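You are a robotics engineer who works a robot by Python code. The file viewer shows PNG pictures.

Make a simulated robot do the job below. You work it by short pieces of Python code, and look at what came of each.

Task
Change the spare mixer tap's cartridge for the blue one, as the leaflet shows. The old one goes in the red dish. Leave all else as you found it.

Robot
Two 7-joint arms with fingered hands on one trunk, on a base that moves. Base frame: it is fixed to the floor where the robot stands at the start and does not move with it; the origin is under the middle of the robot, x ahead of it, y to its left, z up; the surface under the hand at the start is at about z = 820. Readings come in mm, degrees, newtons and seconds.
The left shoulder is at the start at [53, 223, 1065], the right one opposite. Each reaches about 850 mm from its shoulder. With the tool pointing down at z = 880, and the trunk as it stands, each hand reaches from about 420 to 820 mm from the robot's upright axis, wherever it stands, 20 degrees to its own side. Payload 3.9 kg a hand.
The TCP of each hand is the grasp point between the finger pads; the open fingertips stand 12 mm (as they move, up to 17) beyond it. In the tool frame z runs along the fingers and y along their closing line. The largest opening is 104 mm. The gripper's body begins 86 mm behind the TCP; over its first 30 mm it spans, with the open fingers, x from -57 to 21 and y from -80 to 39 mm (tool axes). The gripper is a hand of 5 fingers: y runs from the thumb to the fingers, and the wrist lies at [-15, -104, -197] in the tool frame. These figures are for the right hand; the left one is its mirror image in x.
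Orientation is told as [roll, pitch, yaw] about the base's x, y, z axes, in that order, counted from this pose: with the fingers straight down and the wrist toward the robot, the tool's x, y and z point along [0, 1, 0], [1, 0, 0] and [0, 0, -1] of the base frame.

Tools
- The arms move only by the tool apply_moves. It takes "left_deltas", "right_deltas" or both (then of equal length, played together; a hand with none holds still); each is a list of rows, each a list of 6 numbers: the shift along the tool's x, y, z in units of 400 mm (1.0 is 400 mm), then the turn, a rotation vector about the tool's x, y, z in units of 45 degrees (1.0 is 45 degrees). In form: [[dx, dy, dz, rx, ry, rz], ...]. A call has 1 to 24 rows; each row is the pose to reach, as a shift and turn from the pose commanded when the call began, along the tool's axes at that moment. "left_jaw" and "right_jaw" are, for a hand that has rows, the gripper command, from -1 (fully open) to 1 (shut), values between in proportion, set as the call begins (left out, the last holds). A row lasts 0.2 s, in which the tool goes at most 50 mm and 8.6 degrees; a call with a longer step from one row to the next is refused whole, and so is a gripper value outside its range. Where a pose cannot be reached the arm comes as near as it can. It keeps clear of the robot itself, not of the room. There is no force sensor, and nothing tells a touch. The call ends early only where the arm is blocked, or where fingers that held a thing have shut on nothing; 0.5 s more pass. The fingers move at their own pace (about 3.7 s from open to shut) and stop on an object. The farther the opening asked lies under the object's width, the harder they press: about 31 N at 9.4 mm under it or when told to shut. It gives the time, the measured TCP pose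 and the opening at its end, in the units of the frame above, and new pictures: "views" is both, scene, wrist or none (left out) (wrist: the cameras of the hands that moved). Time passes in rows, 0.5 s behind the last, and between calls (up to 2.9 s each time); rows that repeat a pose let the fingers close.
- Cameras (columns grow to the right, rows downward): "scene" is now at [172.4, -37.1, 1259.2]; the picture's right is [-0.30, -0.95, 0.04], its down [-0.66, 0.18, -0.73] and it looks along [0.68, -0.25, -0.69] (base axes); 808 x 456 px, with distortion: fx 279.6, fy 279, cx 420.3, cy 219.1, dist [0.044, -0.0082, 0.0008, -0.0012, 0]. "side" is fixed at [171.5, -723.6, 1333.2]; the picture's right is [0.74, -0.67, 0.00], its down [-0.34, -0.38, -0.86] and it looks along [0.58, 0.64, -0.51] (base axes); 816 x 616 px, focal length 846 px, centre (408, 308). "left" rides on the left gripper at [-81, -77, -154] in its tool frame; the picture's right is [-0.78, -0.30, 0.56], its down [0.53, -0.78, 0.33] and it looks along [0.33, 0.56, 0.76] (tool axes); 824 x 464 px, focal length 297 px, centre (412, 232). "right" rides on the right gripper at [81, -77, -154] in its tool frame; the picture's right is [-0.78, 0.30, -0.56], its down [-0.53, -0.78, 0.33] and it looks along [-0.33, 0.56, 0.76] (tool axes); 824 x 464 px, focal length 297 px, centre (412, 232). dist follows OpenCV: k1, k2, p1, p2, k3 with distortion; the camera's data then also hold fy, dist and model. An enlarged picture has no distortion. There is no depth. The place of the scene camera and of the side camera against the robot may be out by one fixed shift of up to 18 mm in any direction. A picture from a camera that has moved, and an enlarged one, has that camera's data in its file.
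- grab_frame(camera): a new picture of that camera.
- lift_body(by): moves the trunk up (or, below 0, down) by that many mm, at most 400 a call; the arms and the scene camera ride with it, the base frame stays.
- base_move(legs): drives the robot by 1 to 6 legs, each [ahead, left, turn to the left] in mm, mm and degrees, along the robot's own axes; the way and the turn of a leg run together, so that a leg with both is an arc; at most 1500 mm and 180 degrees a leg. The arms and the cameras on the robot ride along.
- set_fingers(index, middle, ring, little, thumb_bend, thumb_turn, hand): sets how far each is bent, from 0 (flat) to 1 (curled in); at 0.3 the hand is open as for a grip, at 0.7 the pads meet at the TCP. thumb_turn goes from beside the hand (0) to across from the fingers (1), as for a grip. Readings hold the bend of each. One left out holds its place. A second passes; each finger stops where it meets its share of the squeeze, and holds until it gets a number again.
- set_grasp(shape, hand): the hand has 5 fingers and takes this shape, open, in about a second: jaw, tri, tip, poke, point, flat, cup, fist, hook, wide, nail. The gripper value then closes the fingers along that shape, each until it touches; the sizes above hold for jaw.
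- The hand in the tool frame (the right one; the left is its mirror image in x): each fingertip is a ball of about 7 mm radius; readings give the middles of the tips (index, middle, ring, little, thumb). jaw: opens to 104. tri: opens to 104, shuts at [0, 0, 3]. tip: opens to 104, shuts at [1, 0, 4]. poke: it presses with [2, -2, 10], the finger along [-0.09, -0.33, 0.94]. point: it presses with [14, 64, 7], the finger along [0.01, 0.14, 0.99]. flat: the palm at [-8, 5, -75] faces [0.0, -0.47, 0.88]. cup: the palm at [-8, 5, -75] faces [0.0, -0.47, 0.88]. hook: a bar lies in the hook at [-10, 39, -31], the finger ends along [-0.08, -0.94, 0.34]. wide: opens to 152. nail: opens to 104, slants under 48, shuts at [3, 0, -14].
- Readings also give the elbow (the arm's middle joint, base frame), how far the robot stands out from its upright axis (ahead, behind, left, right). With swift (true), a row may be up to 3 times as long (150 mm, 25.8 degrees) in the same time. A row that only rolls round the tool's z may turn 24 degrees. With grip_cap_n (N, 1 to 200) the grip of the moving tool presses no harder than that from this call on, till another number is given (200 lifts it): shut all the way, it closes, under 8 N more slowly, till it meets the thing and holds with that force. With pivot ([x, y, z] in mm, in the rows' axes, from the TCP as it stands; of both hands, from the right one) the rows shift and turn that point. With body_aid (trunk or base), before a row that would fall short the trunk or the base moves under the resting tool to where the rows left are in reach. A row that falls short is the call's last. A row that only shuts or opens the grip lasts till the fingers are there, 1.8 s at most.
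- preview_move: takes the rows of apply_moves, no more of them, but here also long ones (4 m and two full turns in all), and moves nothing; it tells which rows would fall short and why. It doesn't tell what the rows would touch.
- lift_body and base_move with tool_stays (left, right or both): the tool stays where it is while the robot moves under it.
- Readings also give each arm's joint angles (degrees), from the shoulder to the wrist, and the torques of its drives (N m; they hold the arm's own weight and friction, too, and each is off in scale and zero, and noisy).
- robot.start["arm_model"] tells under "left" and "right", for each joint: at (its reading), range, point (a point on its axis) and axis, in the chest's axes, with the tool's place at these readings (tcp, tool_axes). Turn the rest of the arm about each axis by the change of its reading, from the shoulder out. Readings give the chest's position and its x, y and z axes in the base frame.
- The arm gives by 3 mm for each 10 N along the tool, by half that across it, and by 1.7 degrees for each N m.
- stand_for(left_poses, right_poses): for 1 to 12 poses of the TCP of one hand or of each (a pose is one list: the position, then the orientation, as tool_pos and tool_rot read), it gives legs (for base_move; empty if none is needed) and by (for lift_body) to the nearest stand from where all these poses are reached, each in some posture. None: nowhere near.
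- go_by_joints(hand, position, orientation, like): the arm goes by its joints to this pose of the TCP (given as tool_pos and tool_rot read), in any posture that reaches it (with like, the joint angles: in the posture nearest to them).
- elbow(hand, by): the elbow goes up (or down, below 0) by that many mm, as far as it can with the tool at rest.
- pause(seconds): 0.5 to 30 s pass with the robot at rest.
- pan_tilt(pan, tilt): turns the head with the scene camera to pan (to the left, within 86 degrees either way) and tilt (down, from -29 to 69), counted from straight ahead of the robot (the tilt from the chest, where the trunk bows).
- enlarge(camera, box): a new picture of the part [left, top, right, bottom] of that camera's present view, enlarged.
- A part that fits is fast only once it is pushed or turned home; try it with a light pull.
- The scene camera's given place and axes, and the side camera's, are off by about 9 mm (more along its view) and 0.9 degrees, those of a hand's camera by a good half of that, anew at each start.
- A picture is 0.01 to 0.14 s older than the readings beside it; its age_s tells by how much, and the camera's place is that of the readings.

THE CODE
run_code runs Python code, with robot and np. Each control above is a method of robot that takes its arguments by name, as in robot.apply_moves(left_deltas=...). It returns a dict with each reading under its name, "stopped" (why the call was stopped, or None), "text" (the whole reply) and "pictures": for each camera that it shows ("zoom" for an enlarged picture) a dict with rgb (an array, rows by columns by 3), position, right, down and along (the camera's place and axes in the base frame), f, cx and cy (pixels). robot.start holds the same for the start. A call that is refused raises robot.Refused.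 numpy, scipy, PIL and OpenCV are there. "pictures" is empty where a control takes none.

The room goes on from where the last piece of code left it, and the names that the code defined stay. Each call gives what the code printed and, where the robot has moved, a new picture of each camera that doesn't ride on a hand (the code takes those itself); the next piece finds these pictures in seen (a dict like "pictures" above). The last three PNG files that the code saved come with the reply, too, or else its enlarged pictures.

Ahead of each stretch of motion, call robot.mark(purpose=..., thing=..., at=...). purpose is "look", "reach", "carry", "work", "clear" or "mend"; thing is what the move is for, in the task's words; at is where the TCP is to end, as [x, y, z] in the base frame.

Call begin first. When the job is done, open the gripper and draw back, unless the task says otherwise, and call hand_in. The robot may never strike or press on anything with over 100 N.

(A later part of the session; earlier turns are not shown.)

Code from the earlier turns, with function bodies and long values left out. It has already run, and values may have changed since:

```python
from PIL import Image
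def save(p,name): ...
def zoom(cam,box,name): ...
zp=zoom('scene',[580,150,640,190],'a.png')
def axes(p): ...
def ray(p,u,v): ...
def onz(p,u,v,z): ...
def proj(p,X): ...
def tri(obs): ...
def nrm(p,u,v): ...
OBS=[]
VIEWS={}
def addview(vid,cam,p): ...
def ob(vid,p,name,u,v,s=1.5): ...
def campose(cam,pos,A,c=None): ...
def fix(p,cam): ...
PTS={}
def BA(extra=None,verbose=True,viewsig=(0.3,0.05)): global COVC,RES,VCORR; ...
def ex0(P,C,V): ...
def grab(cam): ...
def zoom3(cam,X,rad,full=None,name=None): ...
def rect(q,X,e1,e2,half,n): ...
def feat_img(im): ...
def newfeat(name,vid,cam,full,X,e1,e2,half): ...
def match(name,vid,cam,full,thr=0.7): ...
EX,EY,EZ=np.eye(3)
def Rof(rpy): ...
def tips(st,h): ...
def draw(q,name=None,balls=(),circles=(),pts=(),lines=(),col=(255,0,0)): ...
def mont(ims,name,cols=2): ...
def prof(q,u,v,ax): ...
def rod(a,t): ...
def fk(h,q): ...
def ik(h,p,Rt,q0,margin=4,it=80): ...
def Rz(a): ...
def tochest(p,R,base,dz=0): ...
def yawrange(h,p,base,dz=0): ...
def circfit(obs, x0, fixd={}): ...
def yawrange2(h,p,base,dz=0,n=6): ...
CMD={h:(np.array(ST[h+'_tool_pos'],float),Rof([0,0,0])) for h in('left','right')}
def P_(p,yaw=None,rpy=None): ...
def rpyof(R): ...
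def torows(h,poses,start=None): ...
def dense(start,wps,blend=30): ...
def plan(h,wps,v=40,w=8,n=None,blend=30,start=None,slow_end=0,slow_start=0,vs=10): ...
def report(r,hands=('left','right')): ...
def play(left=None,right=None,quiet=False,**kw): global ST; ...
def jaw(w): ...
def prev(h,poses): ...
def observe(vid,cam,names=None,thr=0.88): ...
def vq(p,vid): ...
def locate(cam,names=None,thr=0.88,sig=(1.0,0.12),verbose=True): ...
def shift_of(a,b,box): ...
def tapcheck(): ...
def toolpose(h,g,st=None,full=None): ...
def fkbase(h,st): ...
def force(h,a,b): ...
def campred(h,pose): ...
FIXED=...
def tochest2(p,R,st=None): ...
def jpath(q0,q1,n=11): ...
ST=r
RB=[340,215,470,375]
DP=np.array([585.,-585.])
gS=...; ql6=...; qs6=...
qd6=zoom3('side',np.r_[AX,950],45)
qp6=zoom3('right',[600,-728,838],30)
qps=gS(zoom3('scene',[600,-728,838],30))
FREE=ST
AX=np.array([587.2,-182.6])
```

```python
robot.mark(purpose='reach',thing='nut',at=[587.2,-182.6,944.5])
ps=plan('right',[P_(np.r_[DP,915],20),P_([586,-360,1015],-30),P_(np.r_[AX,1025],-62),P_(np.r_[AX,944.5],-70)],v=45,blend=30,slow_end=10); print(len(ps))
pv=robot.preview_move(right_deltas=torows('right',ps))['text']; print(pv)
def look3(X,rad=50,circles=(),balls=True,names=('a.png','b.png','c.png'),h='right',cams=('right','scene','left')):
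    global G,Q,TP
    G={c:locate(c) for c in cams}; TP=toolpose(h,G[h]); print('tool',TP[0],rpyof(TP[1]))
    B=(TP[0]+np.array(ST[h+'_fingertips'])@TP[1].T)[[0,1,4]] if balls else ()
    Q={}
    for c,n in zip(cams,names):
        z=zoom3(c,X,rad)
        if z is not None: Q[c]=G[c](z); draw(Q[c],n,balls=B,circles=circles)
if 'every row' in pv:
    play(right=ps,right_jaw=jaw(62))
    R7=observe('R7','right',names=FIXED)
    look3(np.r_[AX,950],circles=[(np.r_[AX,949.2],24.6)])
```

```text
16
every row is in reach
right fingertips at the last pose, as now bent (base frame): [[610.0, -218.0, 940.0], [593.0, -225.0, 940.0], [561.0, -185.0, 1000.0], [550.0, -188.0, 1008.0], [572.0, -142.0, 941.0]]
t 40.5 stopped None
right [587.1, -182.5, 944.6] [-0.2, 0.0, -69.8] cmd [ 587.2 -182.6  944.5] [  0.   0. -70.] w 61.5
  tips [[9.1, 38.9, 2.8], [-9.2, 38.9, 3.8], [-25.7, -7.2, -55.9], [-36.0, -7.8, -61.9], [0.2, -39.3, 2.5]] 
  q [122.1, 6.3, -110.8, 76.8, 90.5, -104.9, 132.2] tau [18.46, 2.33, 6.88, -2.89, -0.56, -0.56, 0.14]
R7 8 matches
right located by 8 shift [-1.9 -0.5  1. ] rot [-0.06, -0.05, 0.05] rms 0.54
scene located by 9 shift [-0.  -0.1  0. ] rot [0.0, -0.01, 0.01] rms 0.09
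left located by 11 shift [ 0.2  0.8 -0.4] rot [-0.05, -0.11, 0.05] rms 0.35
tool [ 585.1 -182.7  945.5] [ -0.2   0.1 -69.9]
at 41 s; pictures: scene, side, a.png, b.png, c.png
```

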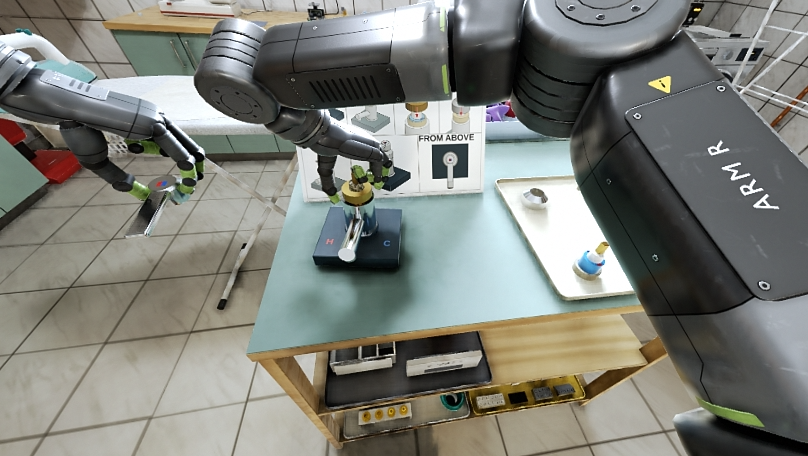

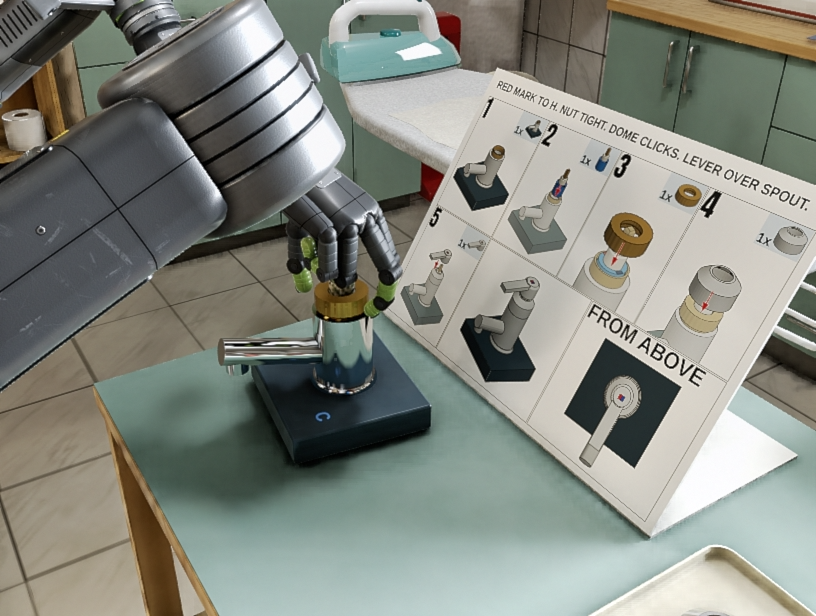

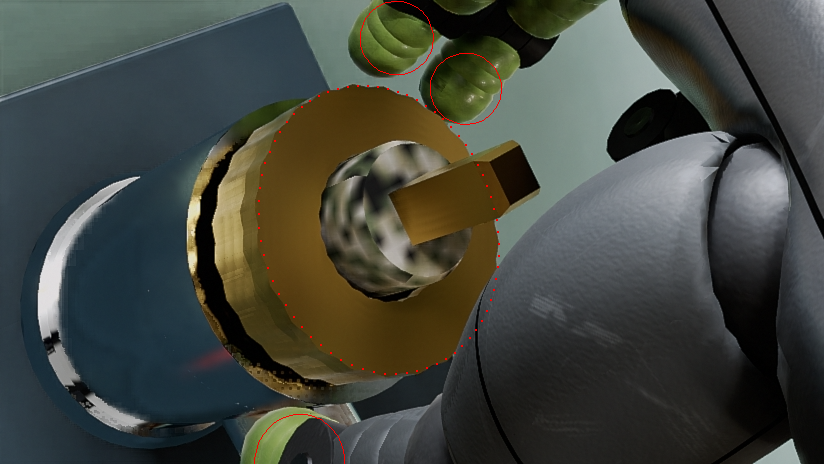

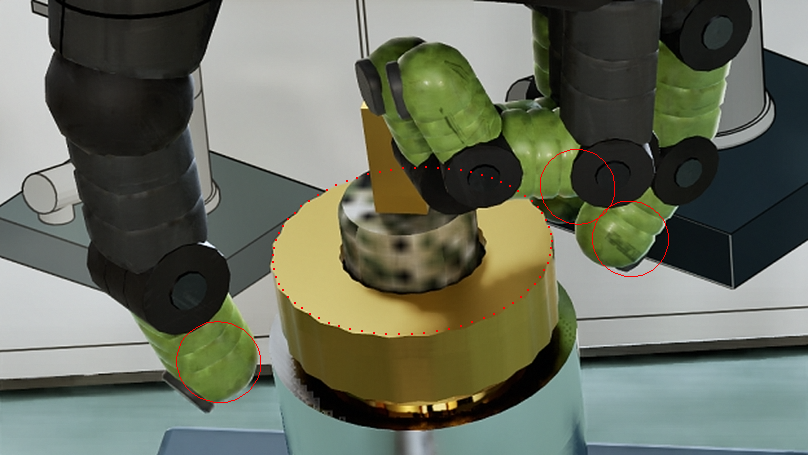

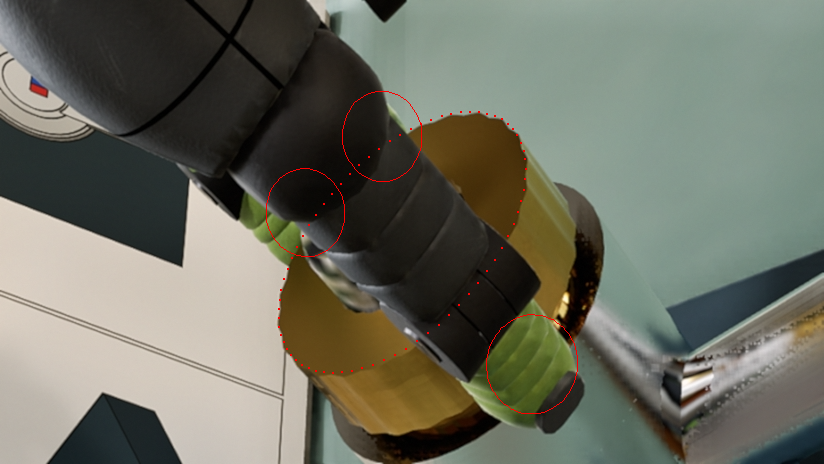

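```python
ob('R7',Q['right'],'oldstem',516,175,2)
BA(ex0,viewsig=(0.6,0.07))
for n in ['Cm','Hm','oldstem','pg2','red','blue','stemtop']: print(n,PTS.get(n))
print({v:np.round(VIEWS[v][2].T@c[:3],1).tolist() for v,c in VCORR.items()})
look3(np.r_[AX,950],circles=[(np.r_[AX,949.2],24.6)],cams=('right','side'))
```

```text
cost 40.600701635970914 n 334
scene [8.3, 15.95, 6.29, -0.41, 0.7, 0.38] +- [0.73, 1.85, 1.74, 0.07, 0.07, 0.07]
side [-3.62, 3.87, 6.53, -0.06, 0.81, -0.44] +- [1.34, 2.26, 1.58, 0.08, 0.1, 0.08]
left [-2.36, 2.97, 8.38, -0.22, -0.22, 0.18] +- [1.36, 0.88, 1.84, 0.06, 0.06, 0.07]
right [1.91, -2.11, -7.52, -0.72, -0.53, 0.36] +- [1.38, 0.89, 1.84, 0.06, 0.06, 0.07]
outliers []
Cm [ 533.6 -219.2  851.7]
Hm [ 566.7 -121.   851.7]
oldstem [ 588.2 -183.1  983.1]
pg2 [ 594.3 -724.9  826.5]
red [ 375.3 -559.5  862.8]
blue [ 405.  -564.9  861.8]
stemtop [ 390.  -561.9  901.7]
{'S0': [-0.0, -0.1, 0.1], 'D0': [0.0, -0.0, 0.0], 'L0': [0.3, -0.1, 0.2], 'R0': [-0.4, 0.4, -0.9], 'S1': [-0.0, -0.0, 0.0], 'L1': [0.2, -0.3, -0.2], 'R1': [1.2, -0.5, -0.0], 'L2': [0.9, -0.3, -0.1], 'S2': [0.0, -0.0, -0.0], 'L3': [-0.1, -0.2, 0.0], 'L4': [0.3, 0.3, -0.4], 'S4': [-0.0, 0.1, 0.0], 'R5': [-0.5, 0.3, 0.3], 'R6': [-0.5, -0.0, 0.3], 'S6': [0.0, 0.0, -0.1], 'L6': [-0.7, 0.5, 0.3], 'D6': [-0.0, 0.0, -0.0], 'R7': [-0.5, -0.1, 0.5]}
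right located by 7 shift [-0.6 -0.2  0.5] rot [-0.03, 0.0, 0.03] rms 0.29
side located by 26 shift [-0.1  0.1  0.1] rot [-0.01, 0.01, 0.0] rms 0.13
tool [ 586.5 -182.6  945.1] [ -0.2   0.  -69.8]
at 41 s; pictures: a.png, b.png
```

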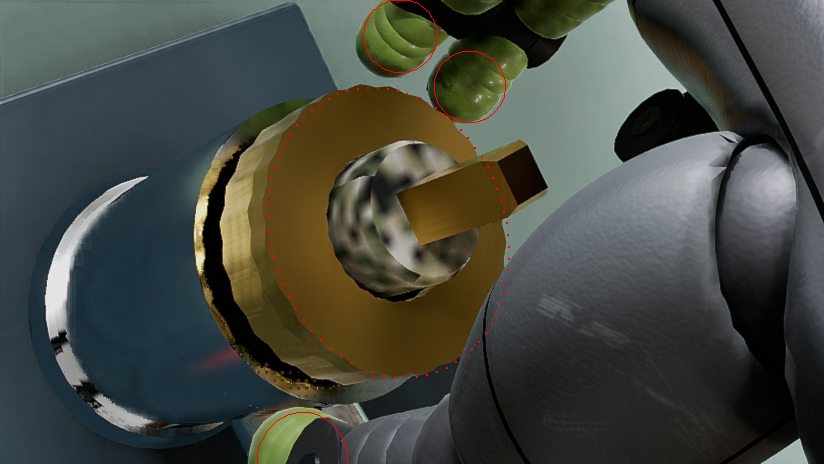

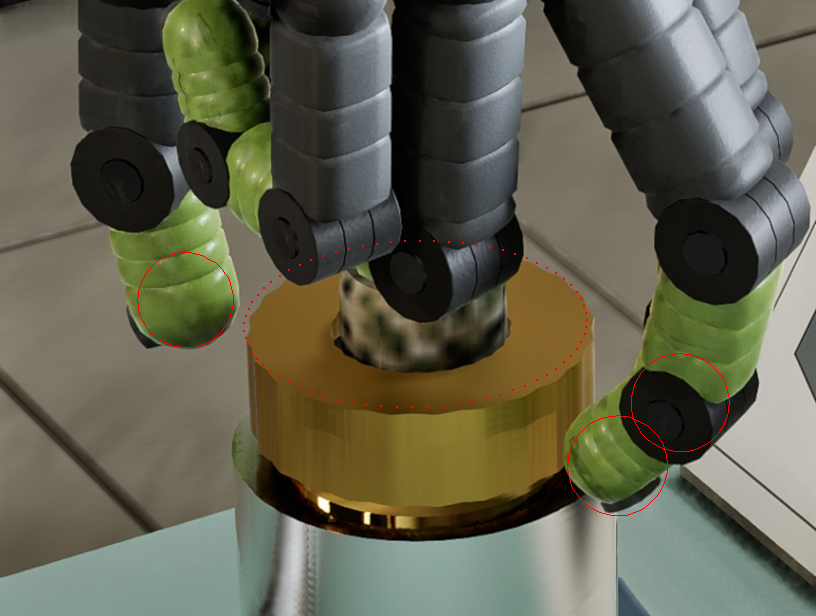

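```python
AX=np.array([587.8,-183.0]); FREE=ST
robot.mark(purpose='work',thing='nut: unscrew it',at=[587.8,-183,944.3])
play(right=[P_([588.2,-183.0,944.3],-70)],right_jaw=1,grip_cap_n=40)
print(force('right',FREE,ST))
nut_ref=zoom('right',RB,'a.png'); SB=[300,240,390,335]; s0=zoom('side',SB,'s0.png')
play(right=[P_([588.1,-183.0,944.3+0.2*k/5],-70+6*k) for k in range(1,6)])
print(force('right',FREE,ST)); tapcheck()
nut1=zoom('right',RB,'b.png'); s1=zoom('side',SB,'s1.png')
mont([draw(nut_ref),draw(nut1)],'a.png',cols=1); mont([draw(s0),draw(s1)],'b.png')
```

```text
t 41.2 stopped None
right [588.2, -182.0, 945.4] [-0.1, 0.0, -69.8] cmd [ 588.2 -183.   944.3] [  0.   0. -70.] w 47.9
  tips [[8.8, 29.8, 4.4], [-8.2, 30.8, 3.8], [-25.7, -7.2, -55.9], [-36.0, -7.8, -61.9], [0.2, -30.9, 3.7]] 
  q [122.1, 6.3, -110.8, 76.7, 90.4, -104.9, 132.1] tau [17.69, 2.07, 6.81, -2.88, -0.45, -0.43, 0.06]
('hand pushes (N, Nm z)', [0.01, 0.16, -1.16, 0.07], '+-', [0.32, 0.42, 0.75, 0.06])
t 42.9 stopped None
right [588.0, -182.1, 945.1] [-0.1, 0.2, -39.9] cmd [ 588.1 -183.   944.5] [  0.   0. -40.] w 36.3
  tips [[9.5, 27.7, 4.1], [-10.5, 28.2, 3.9], [-25.0, -5.2, -65.2], [-37.5, -5.5, -70.6], [0.3, -28.9, 3.7]] 
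  q [124.2, 15.2, -109.8, 91.8, 80.5, -91.5, 112.7] tau [18.41, 2.79, 7.9, -4.26, -1.37, -0.81, 0.05]
('hand pushes (N, Nm z)', [2.39, -1.84, 2.24, 0.16], '+-', [0.44, 0.33, 0.78, 0.06])
tap check {'Hm': [0.0, 0.1], 'Cm': [0.0, 0.0], 'f23': [-0.1, 0.0], 'f22': [0.0, 0.0], 'f18': None}
at 43 s; pictures: scene, side, s1.png, a.png, b.png
```

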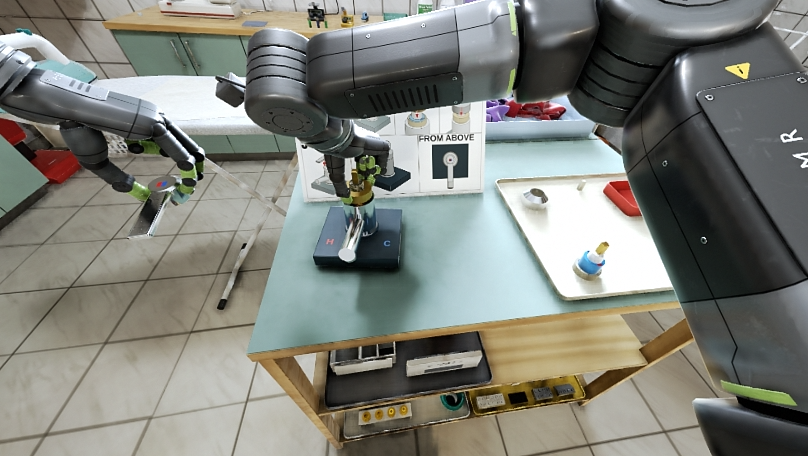

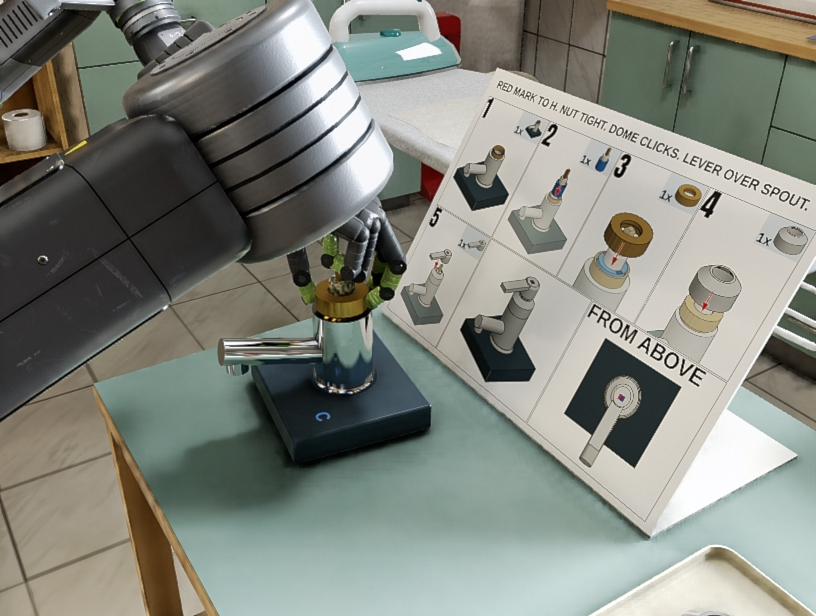

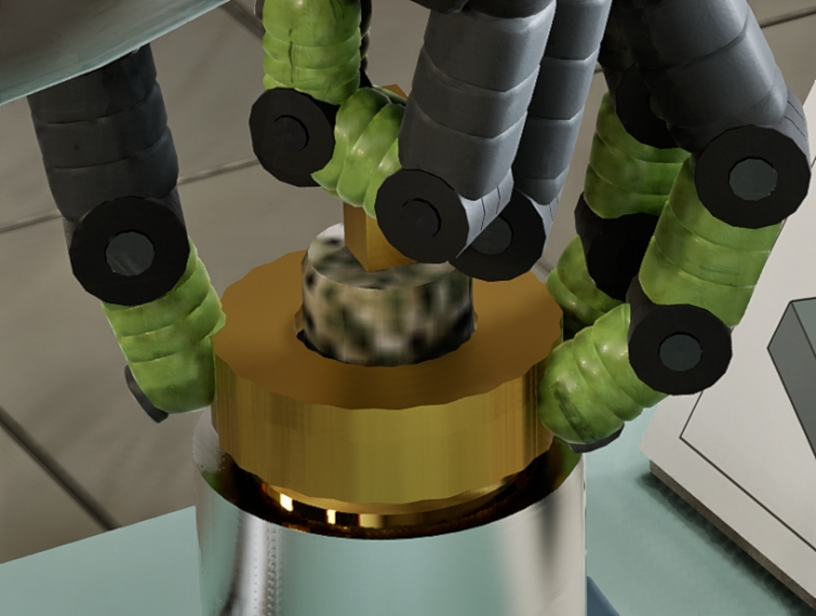

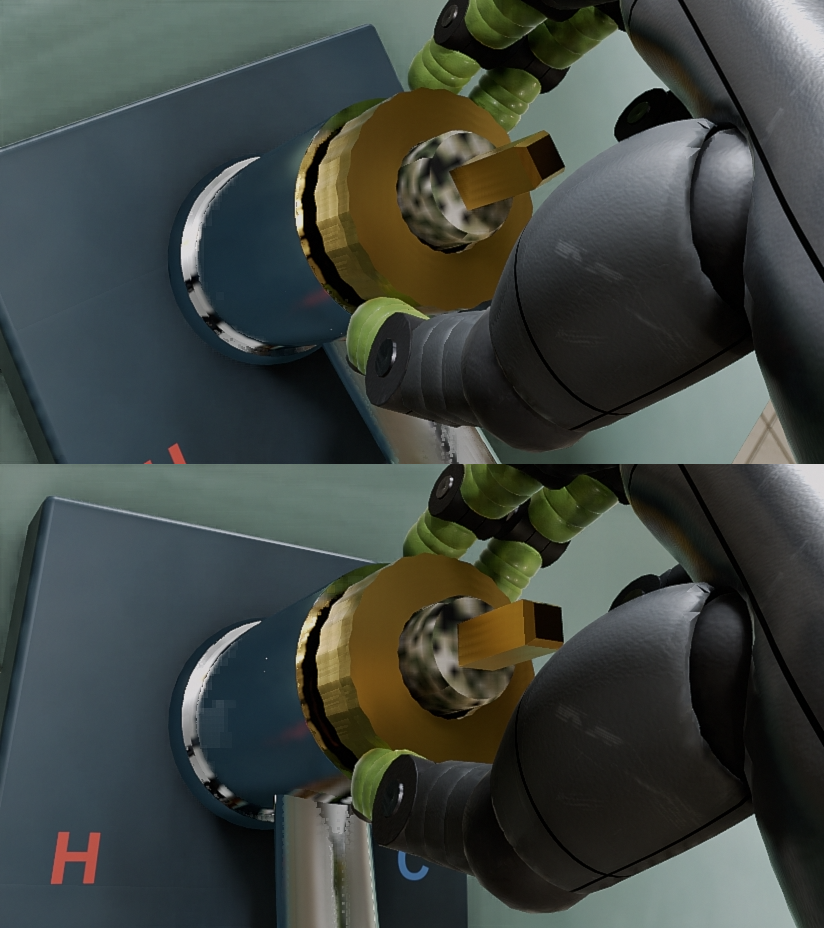

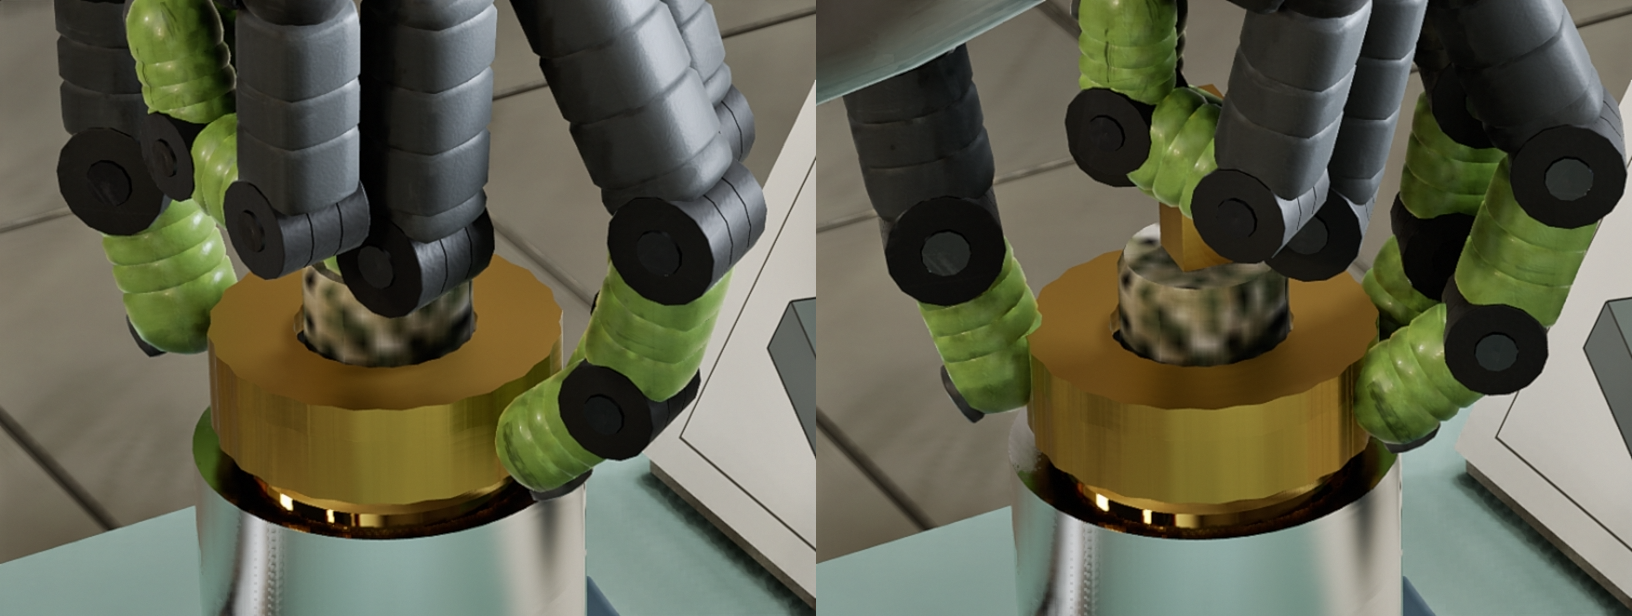

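```python
def turn(y0,y1,z0,z1,step=16,xy=None,xy1=None):
    xy=AX if xy is None else np.array(xy); xy1=xy if xy1 is None else np.array(xy1)
    n=int(np.ceil(abs(y1-y0)/step))+1; w=np.ones(n); w[0]=w[-1]=.5; t=np.cumsum(w)/w.sum()
    return [P_(np.r_[xy+(xy1-xy)*s,z0+(z1-z0)*s],y0+(y1-y0)*s) for s in t]
ps=turn(-40,120,944.5,945.8,xy=[588.1,-183],xy1=AX)
try:
    play(right=ps)
except robot.Refused as e:
    print('refused',e); play(right=turn(-40,120,944.5,945.8,step=8.5,xy=[588.1,-183],xy1=AX))
tapcheck()
R8=observe('R8','right',names=FIXED)
look3(np.r_[AX,950],rad=40,circles=[(np.r_[AX,948.6],24.7)],balls=False)
```

```text
t 45.6 stopped None
right [588.2, -185.7, 946.1] [0.0, 0.2, 119.9] cmd [ 587.8 -183.   945.8] [  0.   0. 120.] w 35.6
  tips [[9.5, 27.7, 4.1], [-8.3, 28.5, 3.3], [-25.0, -5.2, -65.2], [-37.2, -5.6, -71.2], [0.3, -28.9, 3.7]] 
  q [104.1, 19.9, -84.3, 55.6, 126.6, -93.8, -79.8] tau [21.74, 0.41, 9.63, -1.16, 1.09, 0.59, -0.09]
tap check {'Hm': [0.1, 0.1], 'Cm': [0.1, 0.0], 'f23': None, 'f22': [0.1, 0.1], 'f18': None}
R8 3 matches
right located by 3 shift [-0.1  1.4 -0.5] rot [0.01, -0.01, 0.02] rms 0.53
scene located by 14 shift [0.1 0.2 0. ] rot [-0.0, 0.01, -0.01] rms 0.16
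left located by 12 shift [ 0.4 -0.5  0. ] rot [-0.02, -0.0, 0.13] rms 0.27
tool [ 588.1 -184.3  945.6] [  0.    0.2 119.9]
at 46 s; pictures: scene, side, a.png, b.png, c.png
```

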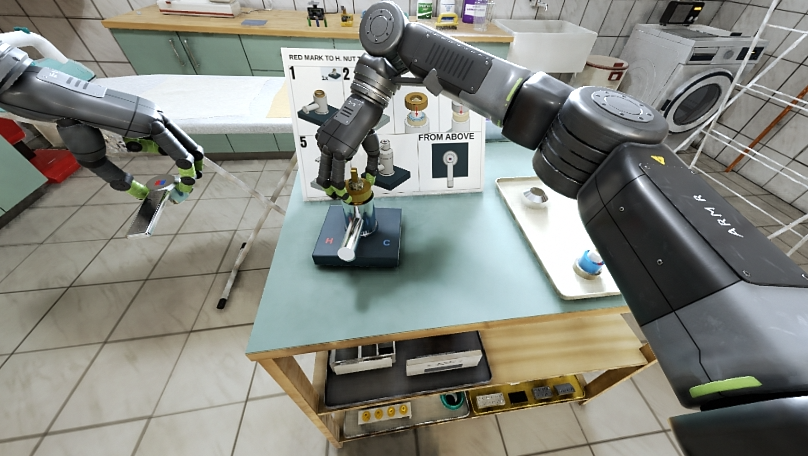

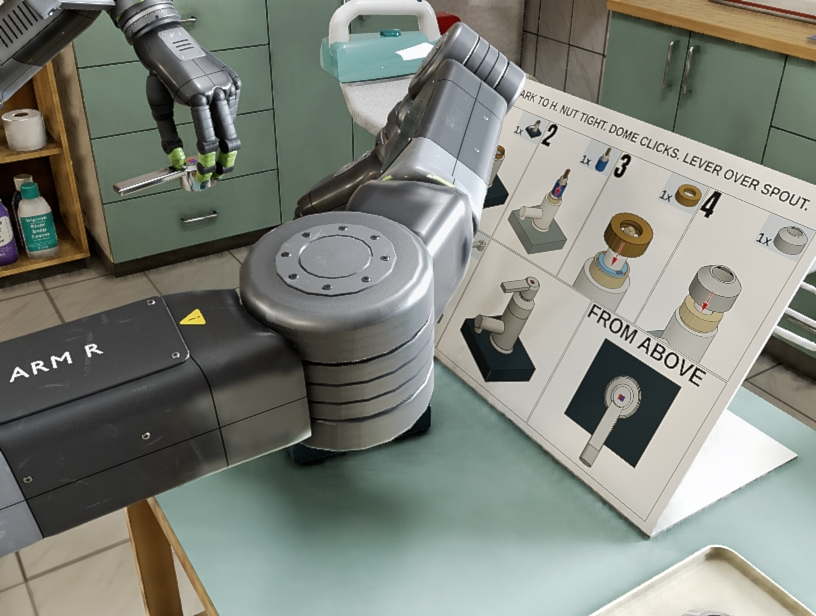

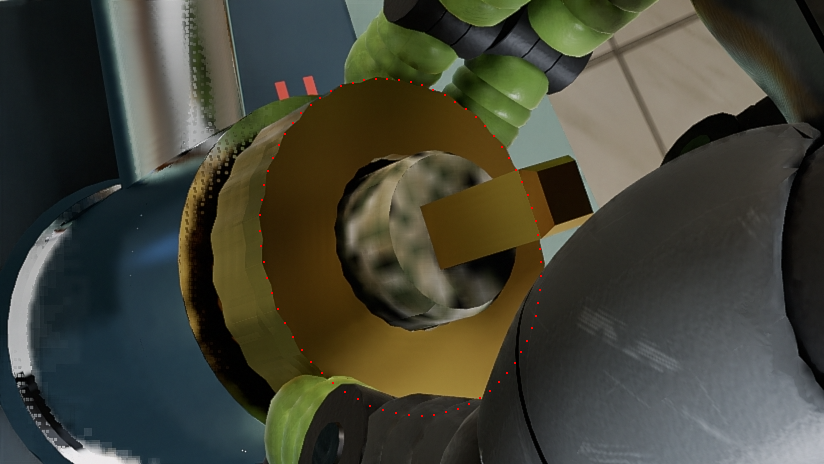

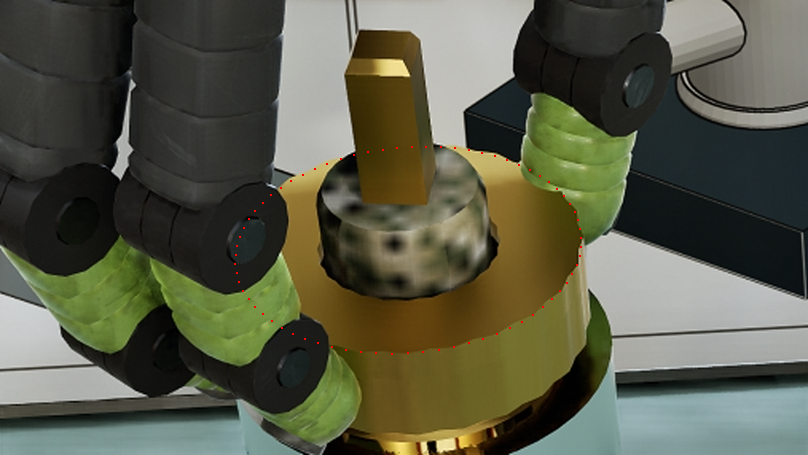

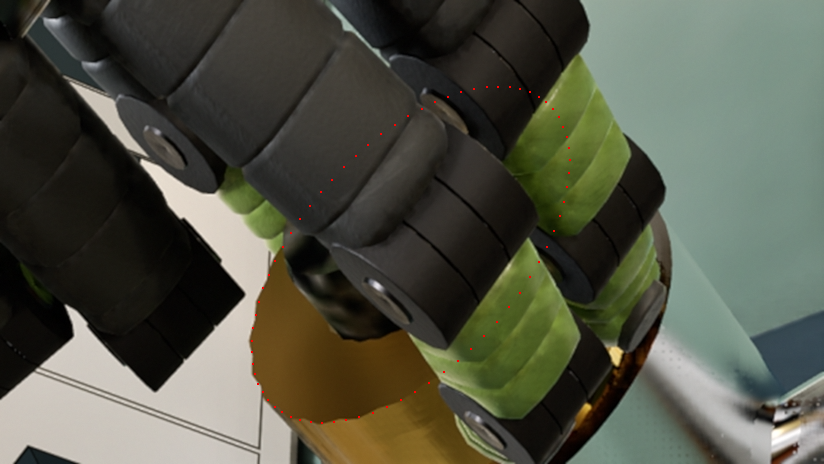

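```python
PRE=ST; n0=zoom('right',RB,'s0.png')
robot.mark(purpose='work',thing='nut: lift it off',at=[587.8,-183,950])
play(right=plan('right',[P_(np.r_[AX,950],120)],v=2.2))
print(force('right',PRE,ST)); n1=zoom('right',RB,'s1.png')
mont([draw(n0),draw(n1)],'c.png',cols=1)
look3(np.r_[AX,950],rad=40,circles=[(np.r_[AX,948.6],24.7)],balls=False,cams=('right','scene'))
```

```text
t 46.4 stopped None
right [588.3, -185.7, 946.5] [0.3, 0.2, 120.0] cmd [ 587.8 -183.   950. ] [  0.   0. 120.] w 35.4
  tips [[9.5, 27.7, 4.1], [-8.5, 29.2, 4.1], [-25.0, -5.2, -65.2], [-37.2, -5.6, -71.2], [0.3, -28.9, 3.7]] 
  q [104.2, 19.9, -84.2, 55.5, 126.5, -94.0, -79.7] tau [24.81, 1.51, 11.24, -0.78, 1.5, 0.8, 0.03]
('hand pushes (N, Nm z)', [0.49, 0.04, 5.05, -0.1], '+-', [0.33, 0.34, 0.66, 0.06])
right located by 3 shift [-0.2  0.5  0.2] rot [0.01, -0.01, -0.05] rms 0.29
scene located by 14 shift [0.1 0.1 0.1] rot [-0.0, 0.01, -0.01] rms 0.14
tool [ 588.1 -185.2  946.7] [  0.3   0.2 120. ]
at 46 s; pictures: scene, side, c.png, a.png, b.png
```

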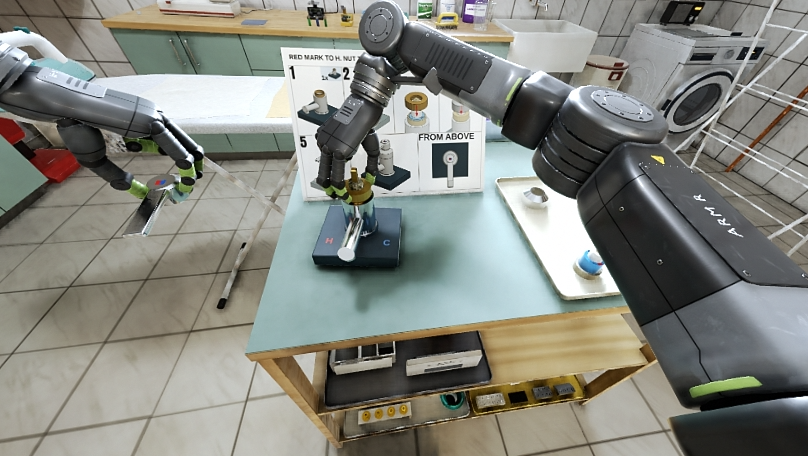

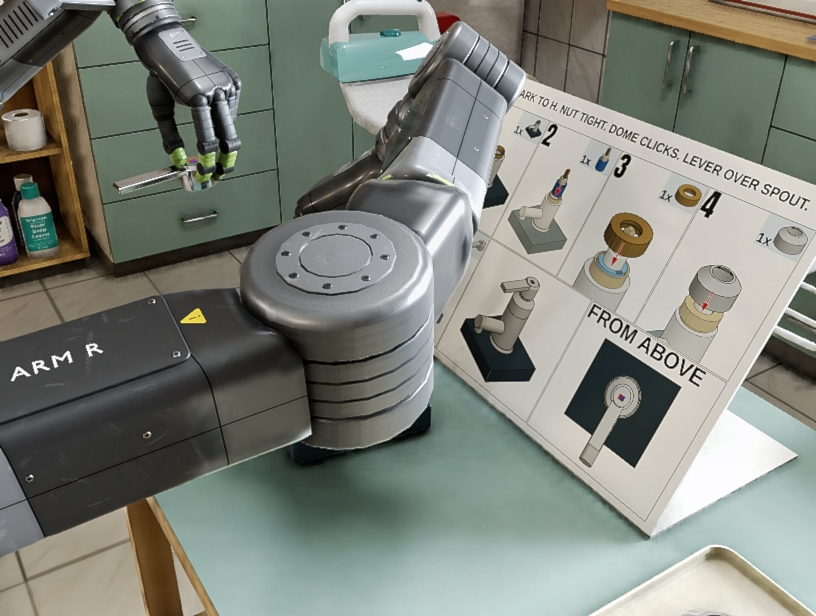

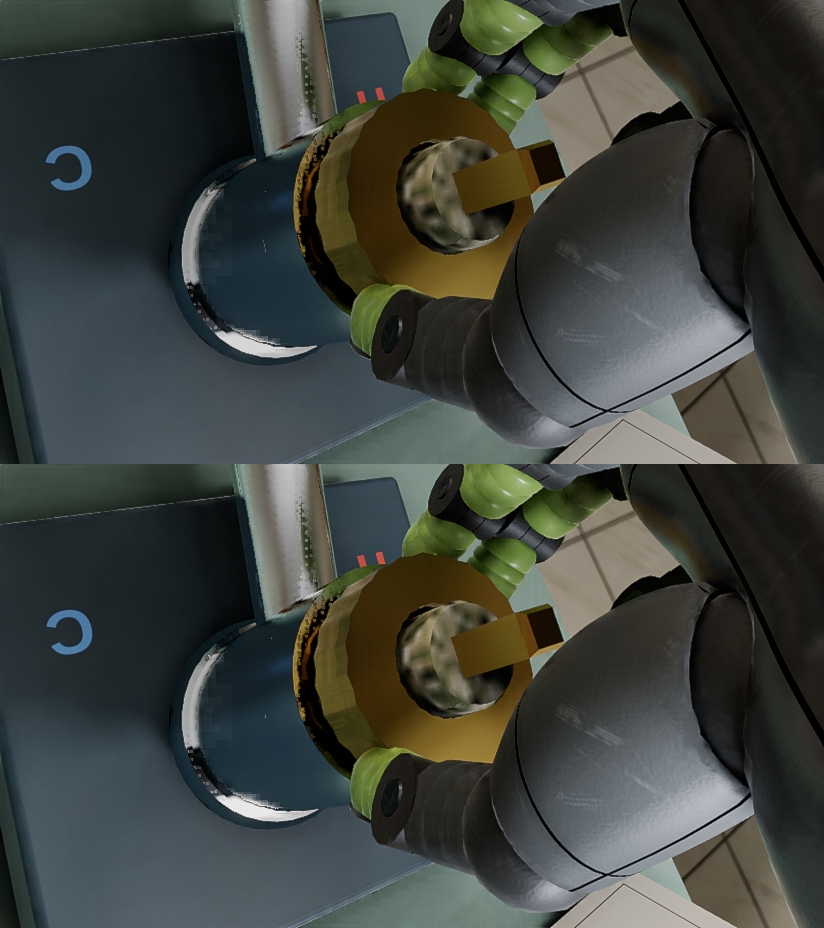

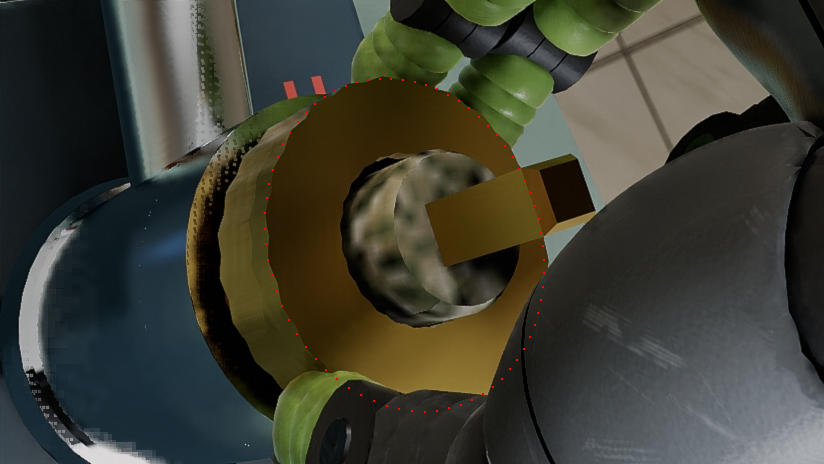

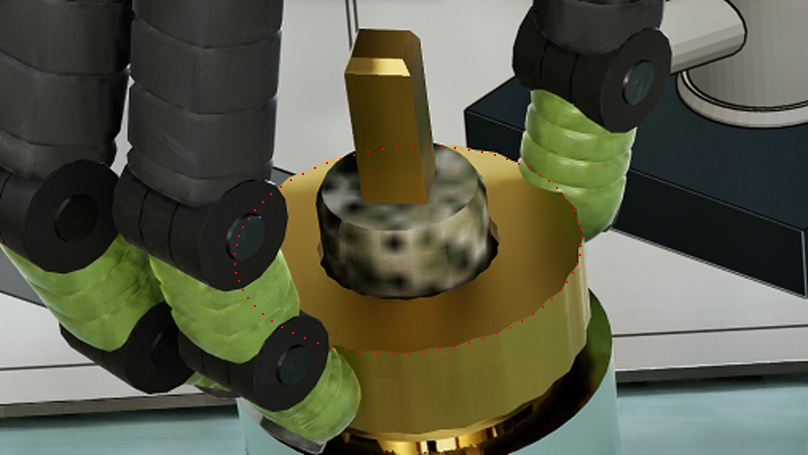

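```python
ob('R8',R8,'dummy',400,200)
a=rect(vq(qs6,'S6'),np.r_[AX+[-24.7,1.5],950],-EY,-EZ,30,600); b=rect(Q['scene'],np.r_[AX+[-24.7,1.5],950],-EY,-EZ,30,600)
M=np.hstack([a[:,:330],b[:,330:]]); 
mont([Image.fromarray(a),Image.fromarray(b),Image.fromarray(M)],'a.png',cols=3)
mont([draw(nut1).crop((290,70,560,320)).resize((810,750)),draw(n0).crop((290,70,560,320)).resize((810,750))],'b.png')
```

```text
at 46 s; pictures: a.png, b.png
```

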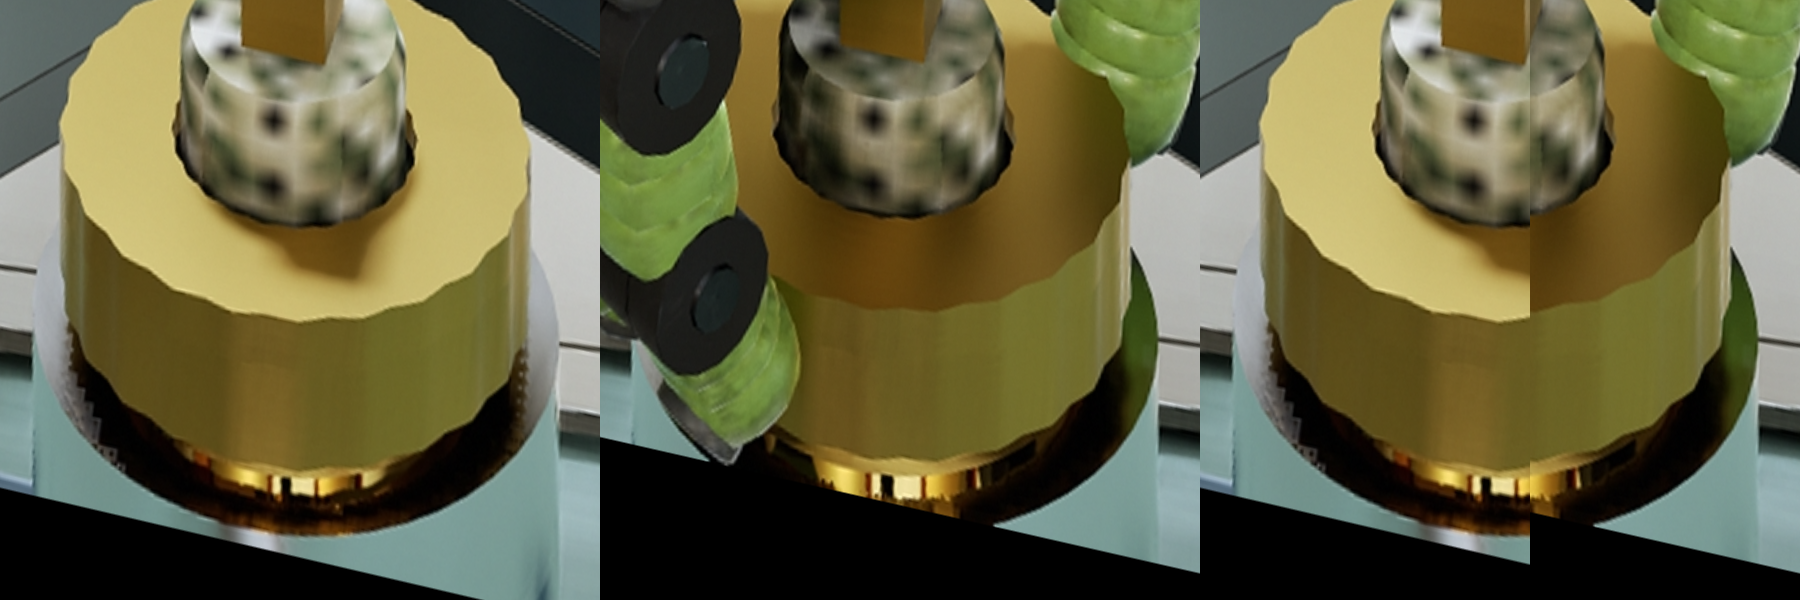

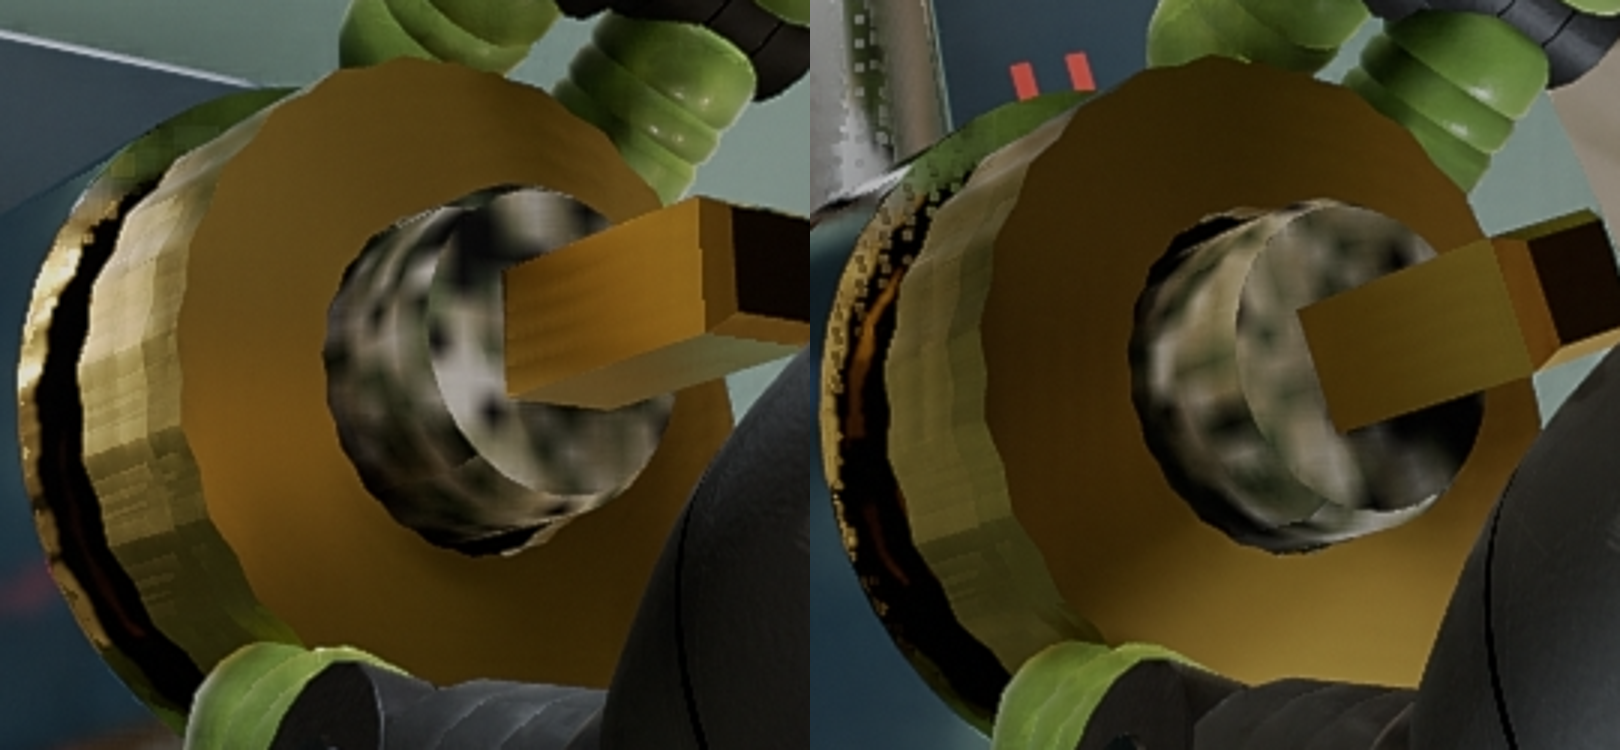

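```python
OBS.pop()
TIGHT=rect(vq(qs6,'S6'),np.r_[AX+[-24.7,1.5],950],-EY,-EZ,30,600); AX0=AX.copy()
def nutpic(name='a.png'):
    g=locate('scene',verbose=False); q=g(zoom3('scene',np.r_[AX,945],45)); b=rect(q,np.r_[AX0+[-24.7,1.5],950],-EY,-EZ,30,600)
    mont([Image.fromarray(TIGHT),Image.fromarray(b)],name)
TURNED=190
robot.mark(purpose='work',thing='nut: unscrew it',at=[587.8,-183,949])
play(right=[CMD['right']]+turn(120,-80,949,945.2,step=21,xy=AX,xy1=[588.2,-183.2]),right_jaw=jaw(60))
if not ST['stopped']:
    FREE=ST
    play(right=[CMD['right']]+turn(-80,130,945.2,949.6,step=17,xy=[588.2,-183.2],xy1=[587.7,-182.2]),right_jaw=1); TURNED+=210
    tapcheck(); nutpic(); n2=zoom('right',RB,'b.png')
```

```text
t 50.3 stopped None
right [588.1, -182.9, 945.4] [0.0, -0.5, -80.1] cmd [ 588.2 -183.2  945.2] [  0.   0. -80.] w 60.5
  tips [[8.4, 37.0, 3.5], [-8.2, 38.5, 3.7], [-24.2, -7.1, -54.9], [-37.0, -8.1, -62.3], [-0.6, -38.5, 2.5]] 
  q [123.4, 2.7, -114.7, 70.6, 97.2, -106.7, 138.0] tau [18.5, 2.58, 6.39, -3.37, -0.57, -0.56, 0.14]
t 54.6 stopped None
right [588.5, -184.8, 947.6] [-0.2, 0.4, 130.0] cmd [ 587.7 -182.2  949.6] [  0.   0. 130.] w 35.1
  tips [[9.3, 26.8, 4.1], [-8.1, 28.0, 5.7], [-24.8, -4.0, -65.9], [-37.0, -5.9, -71.2], [0.6, -28.6, 2.7]] 
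  q [104.1, 15.4, -83.5, 48.6, 125.8, -101.4, -89.9] tau [23.45, 0.72, 9.03, -0.66, 0.97, 0.8, -0.19]
tap check {'Hm': [0.0, 0.1], 'Cm': [0.0, 0.0], 'f23': None, 'f22': [0.0, 0.0], 'f18': None}
at 55 s; pictures: scene, side, a.png, b.png
```

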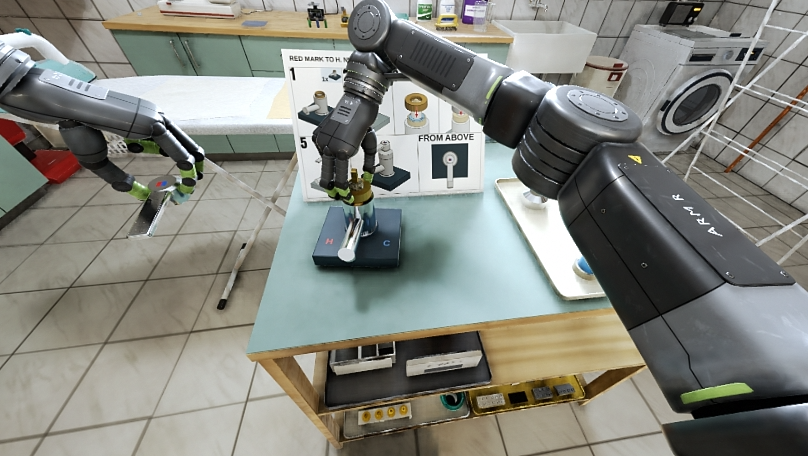

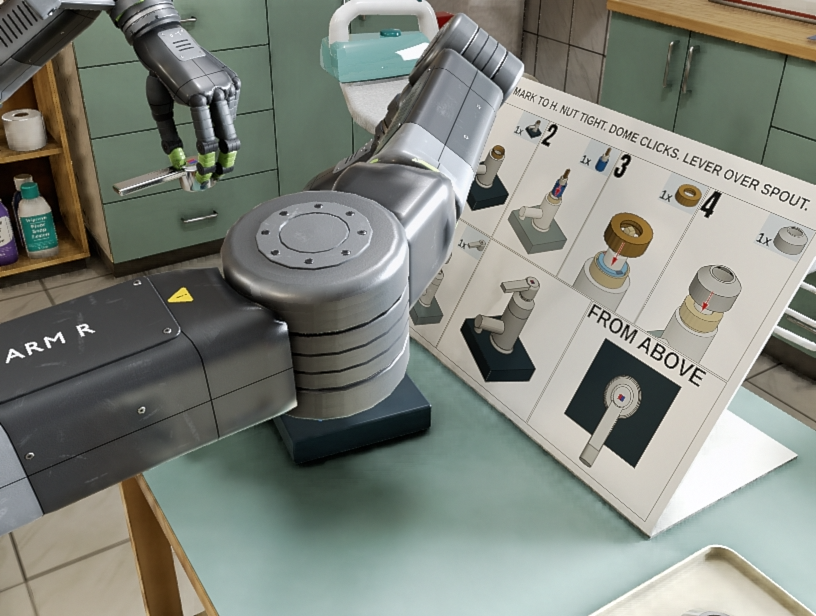

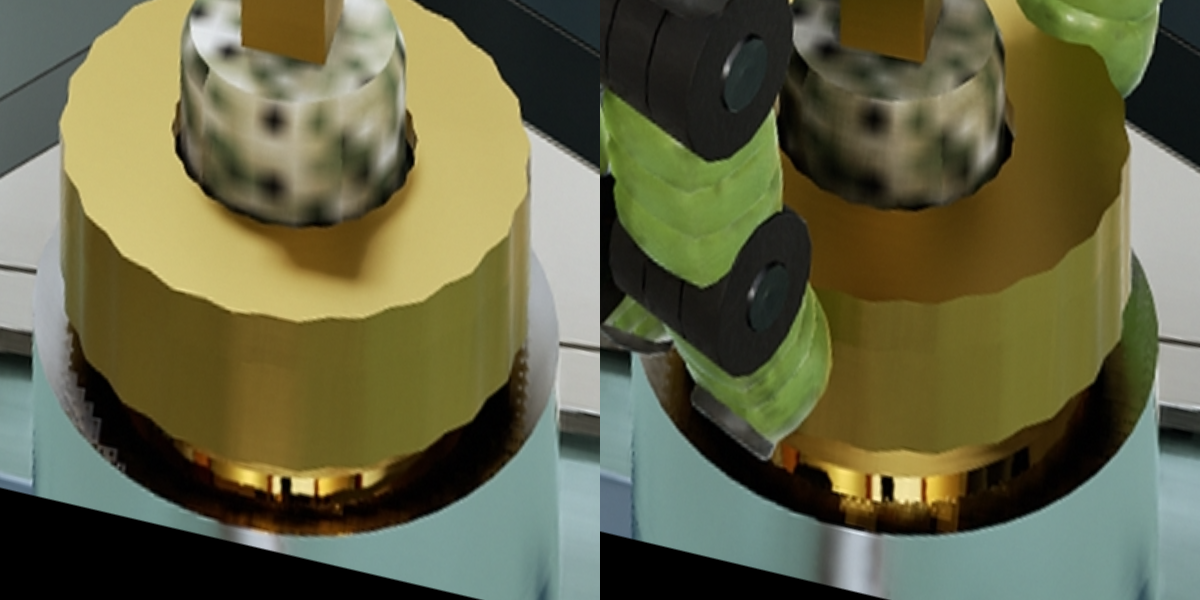

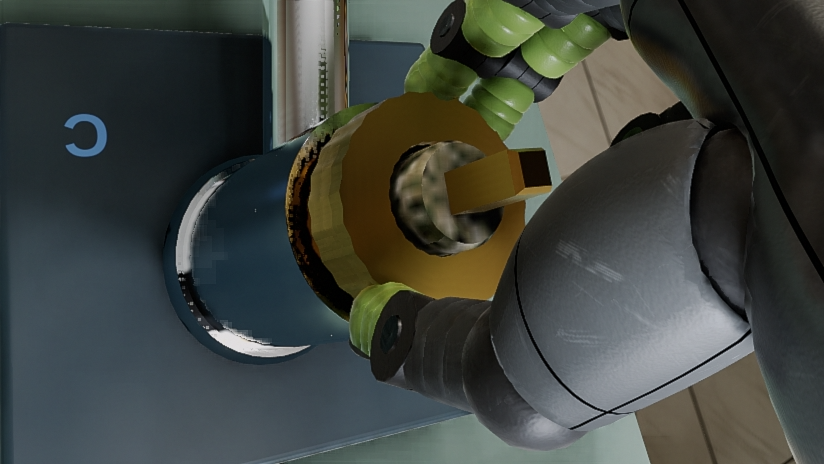

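```python
robot.mark(purpose='work',thing='nut: unscrew it',at=[587.8,-183,950])
play(right=[CMD['right']]+turn(130,-80,949.4,946.2,step=21,xy=[587.7,-182.2],xy1=[588.2,-183.2]),right_jaw=jaw(60),quiet=True)
if not ST['stopped']:
    FREE=ST
    play(right=[CMD['right']]+turn(-80,130,946.2,951.0,step=17,xy=[588.2,-183.2],xy1=[587.4,-182.4]),right_jaw=1); TURNED+=210
    tapcheck(); nutpic(); n2=zoom('right',RB,'b.png')
```

```text
t 62.8 stopped None
right [587.5, -183.9, 948.1] [-0.1, -0.4, 130.0] cmd [ 587.4 -182.4  951. ] [  0.   0. 130.] w 34.7
  tips [[9.1, 26.1, 3.7], [-9.3, 26.8, 3.7], [-26.5, -5.0, -64.2], [-38.1, -5.3, -69.2], [1.9, -28.9, 3.0]] 
  q [105.9, 15.7, -88.0, 48.4, 130.5, -100.1, -91.1] tau [23.03, -0.26, 9.77, 0.36, 1.98, 0.48, -0.05]
tap check {'Hm': [0.1, 0.1], 'Cm': [0.1, 0.1], 'f23': None, 'f22': [0.1, 0.1], 'f18': None}
at 63 s; pictures: scene, side, a.png, b.png
```

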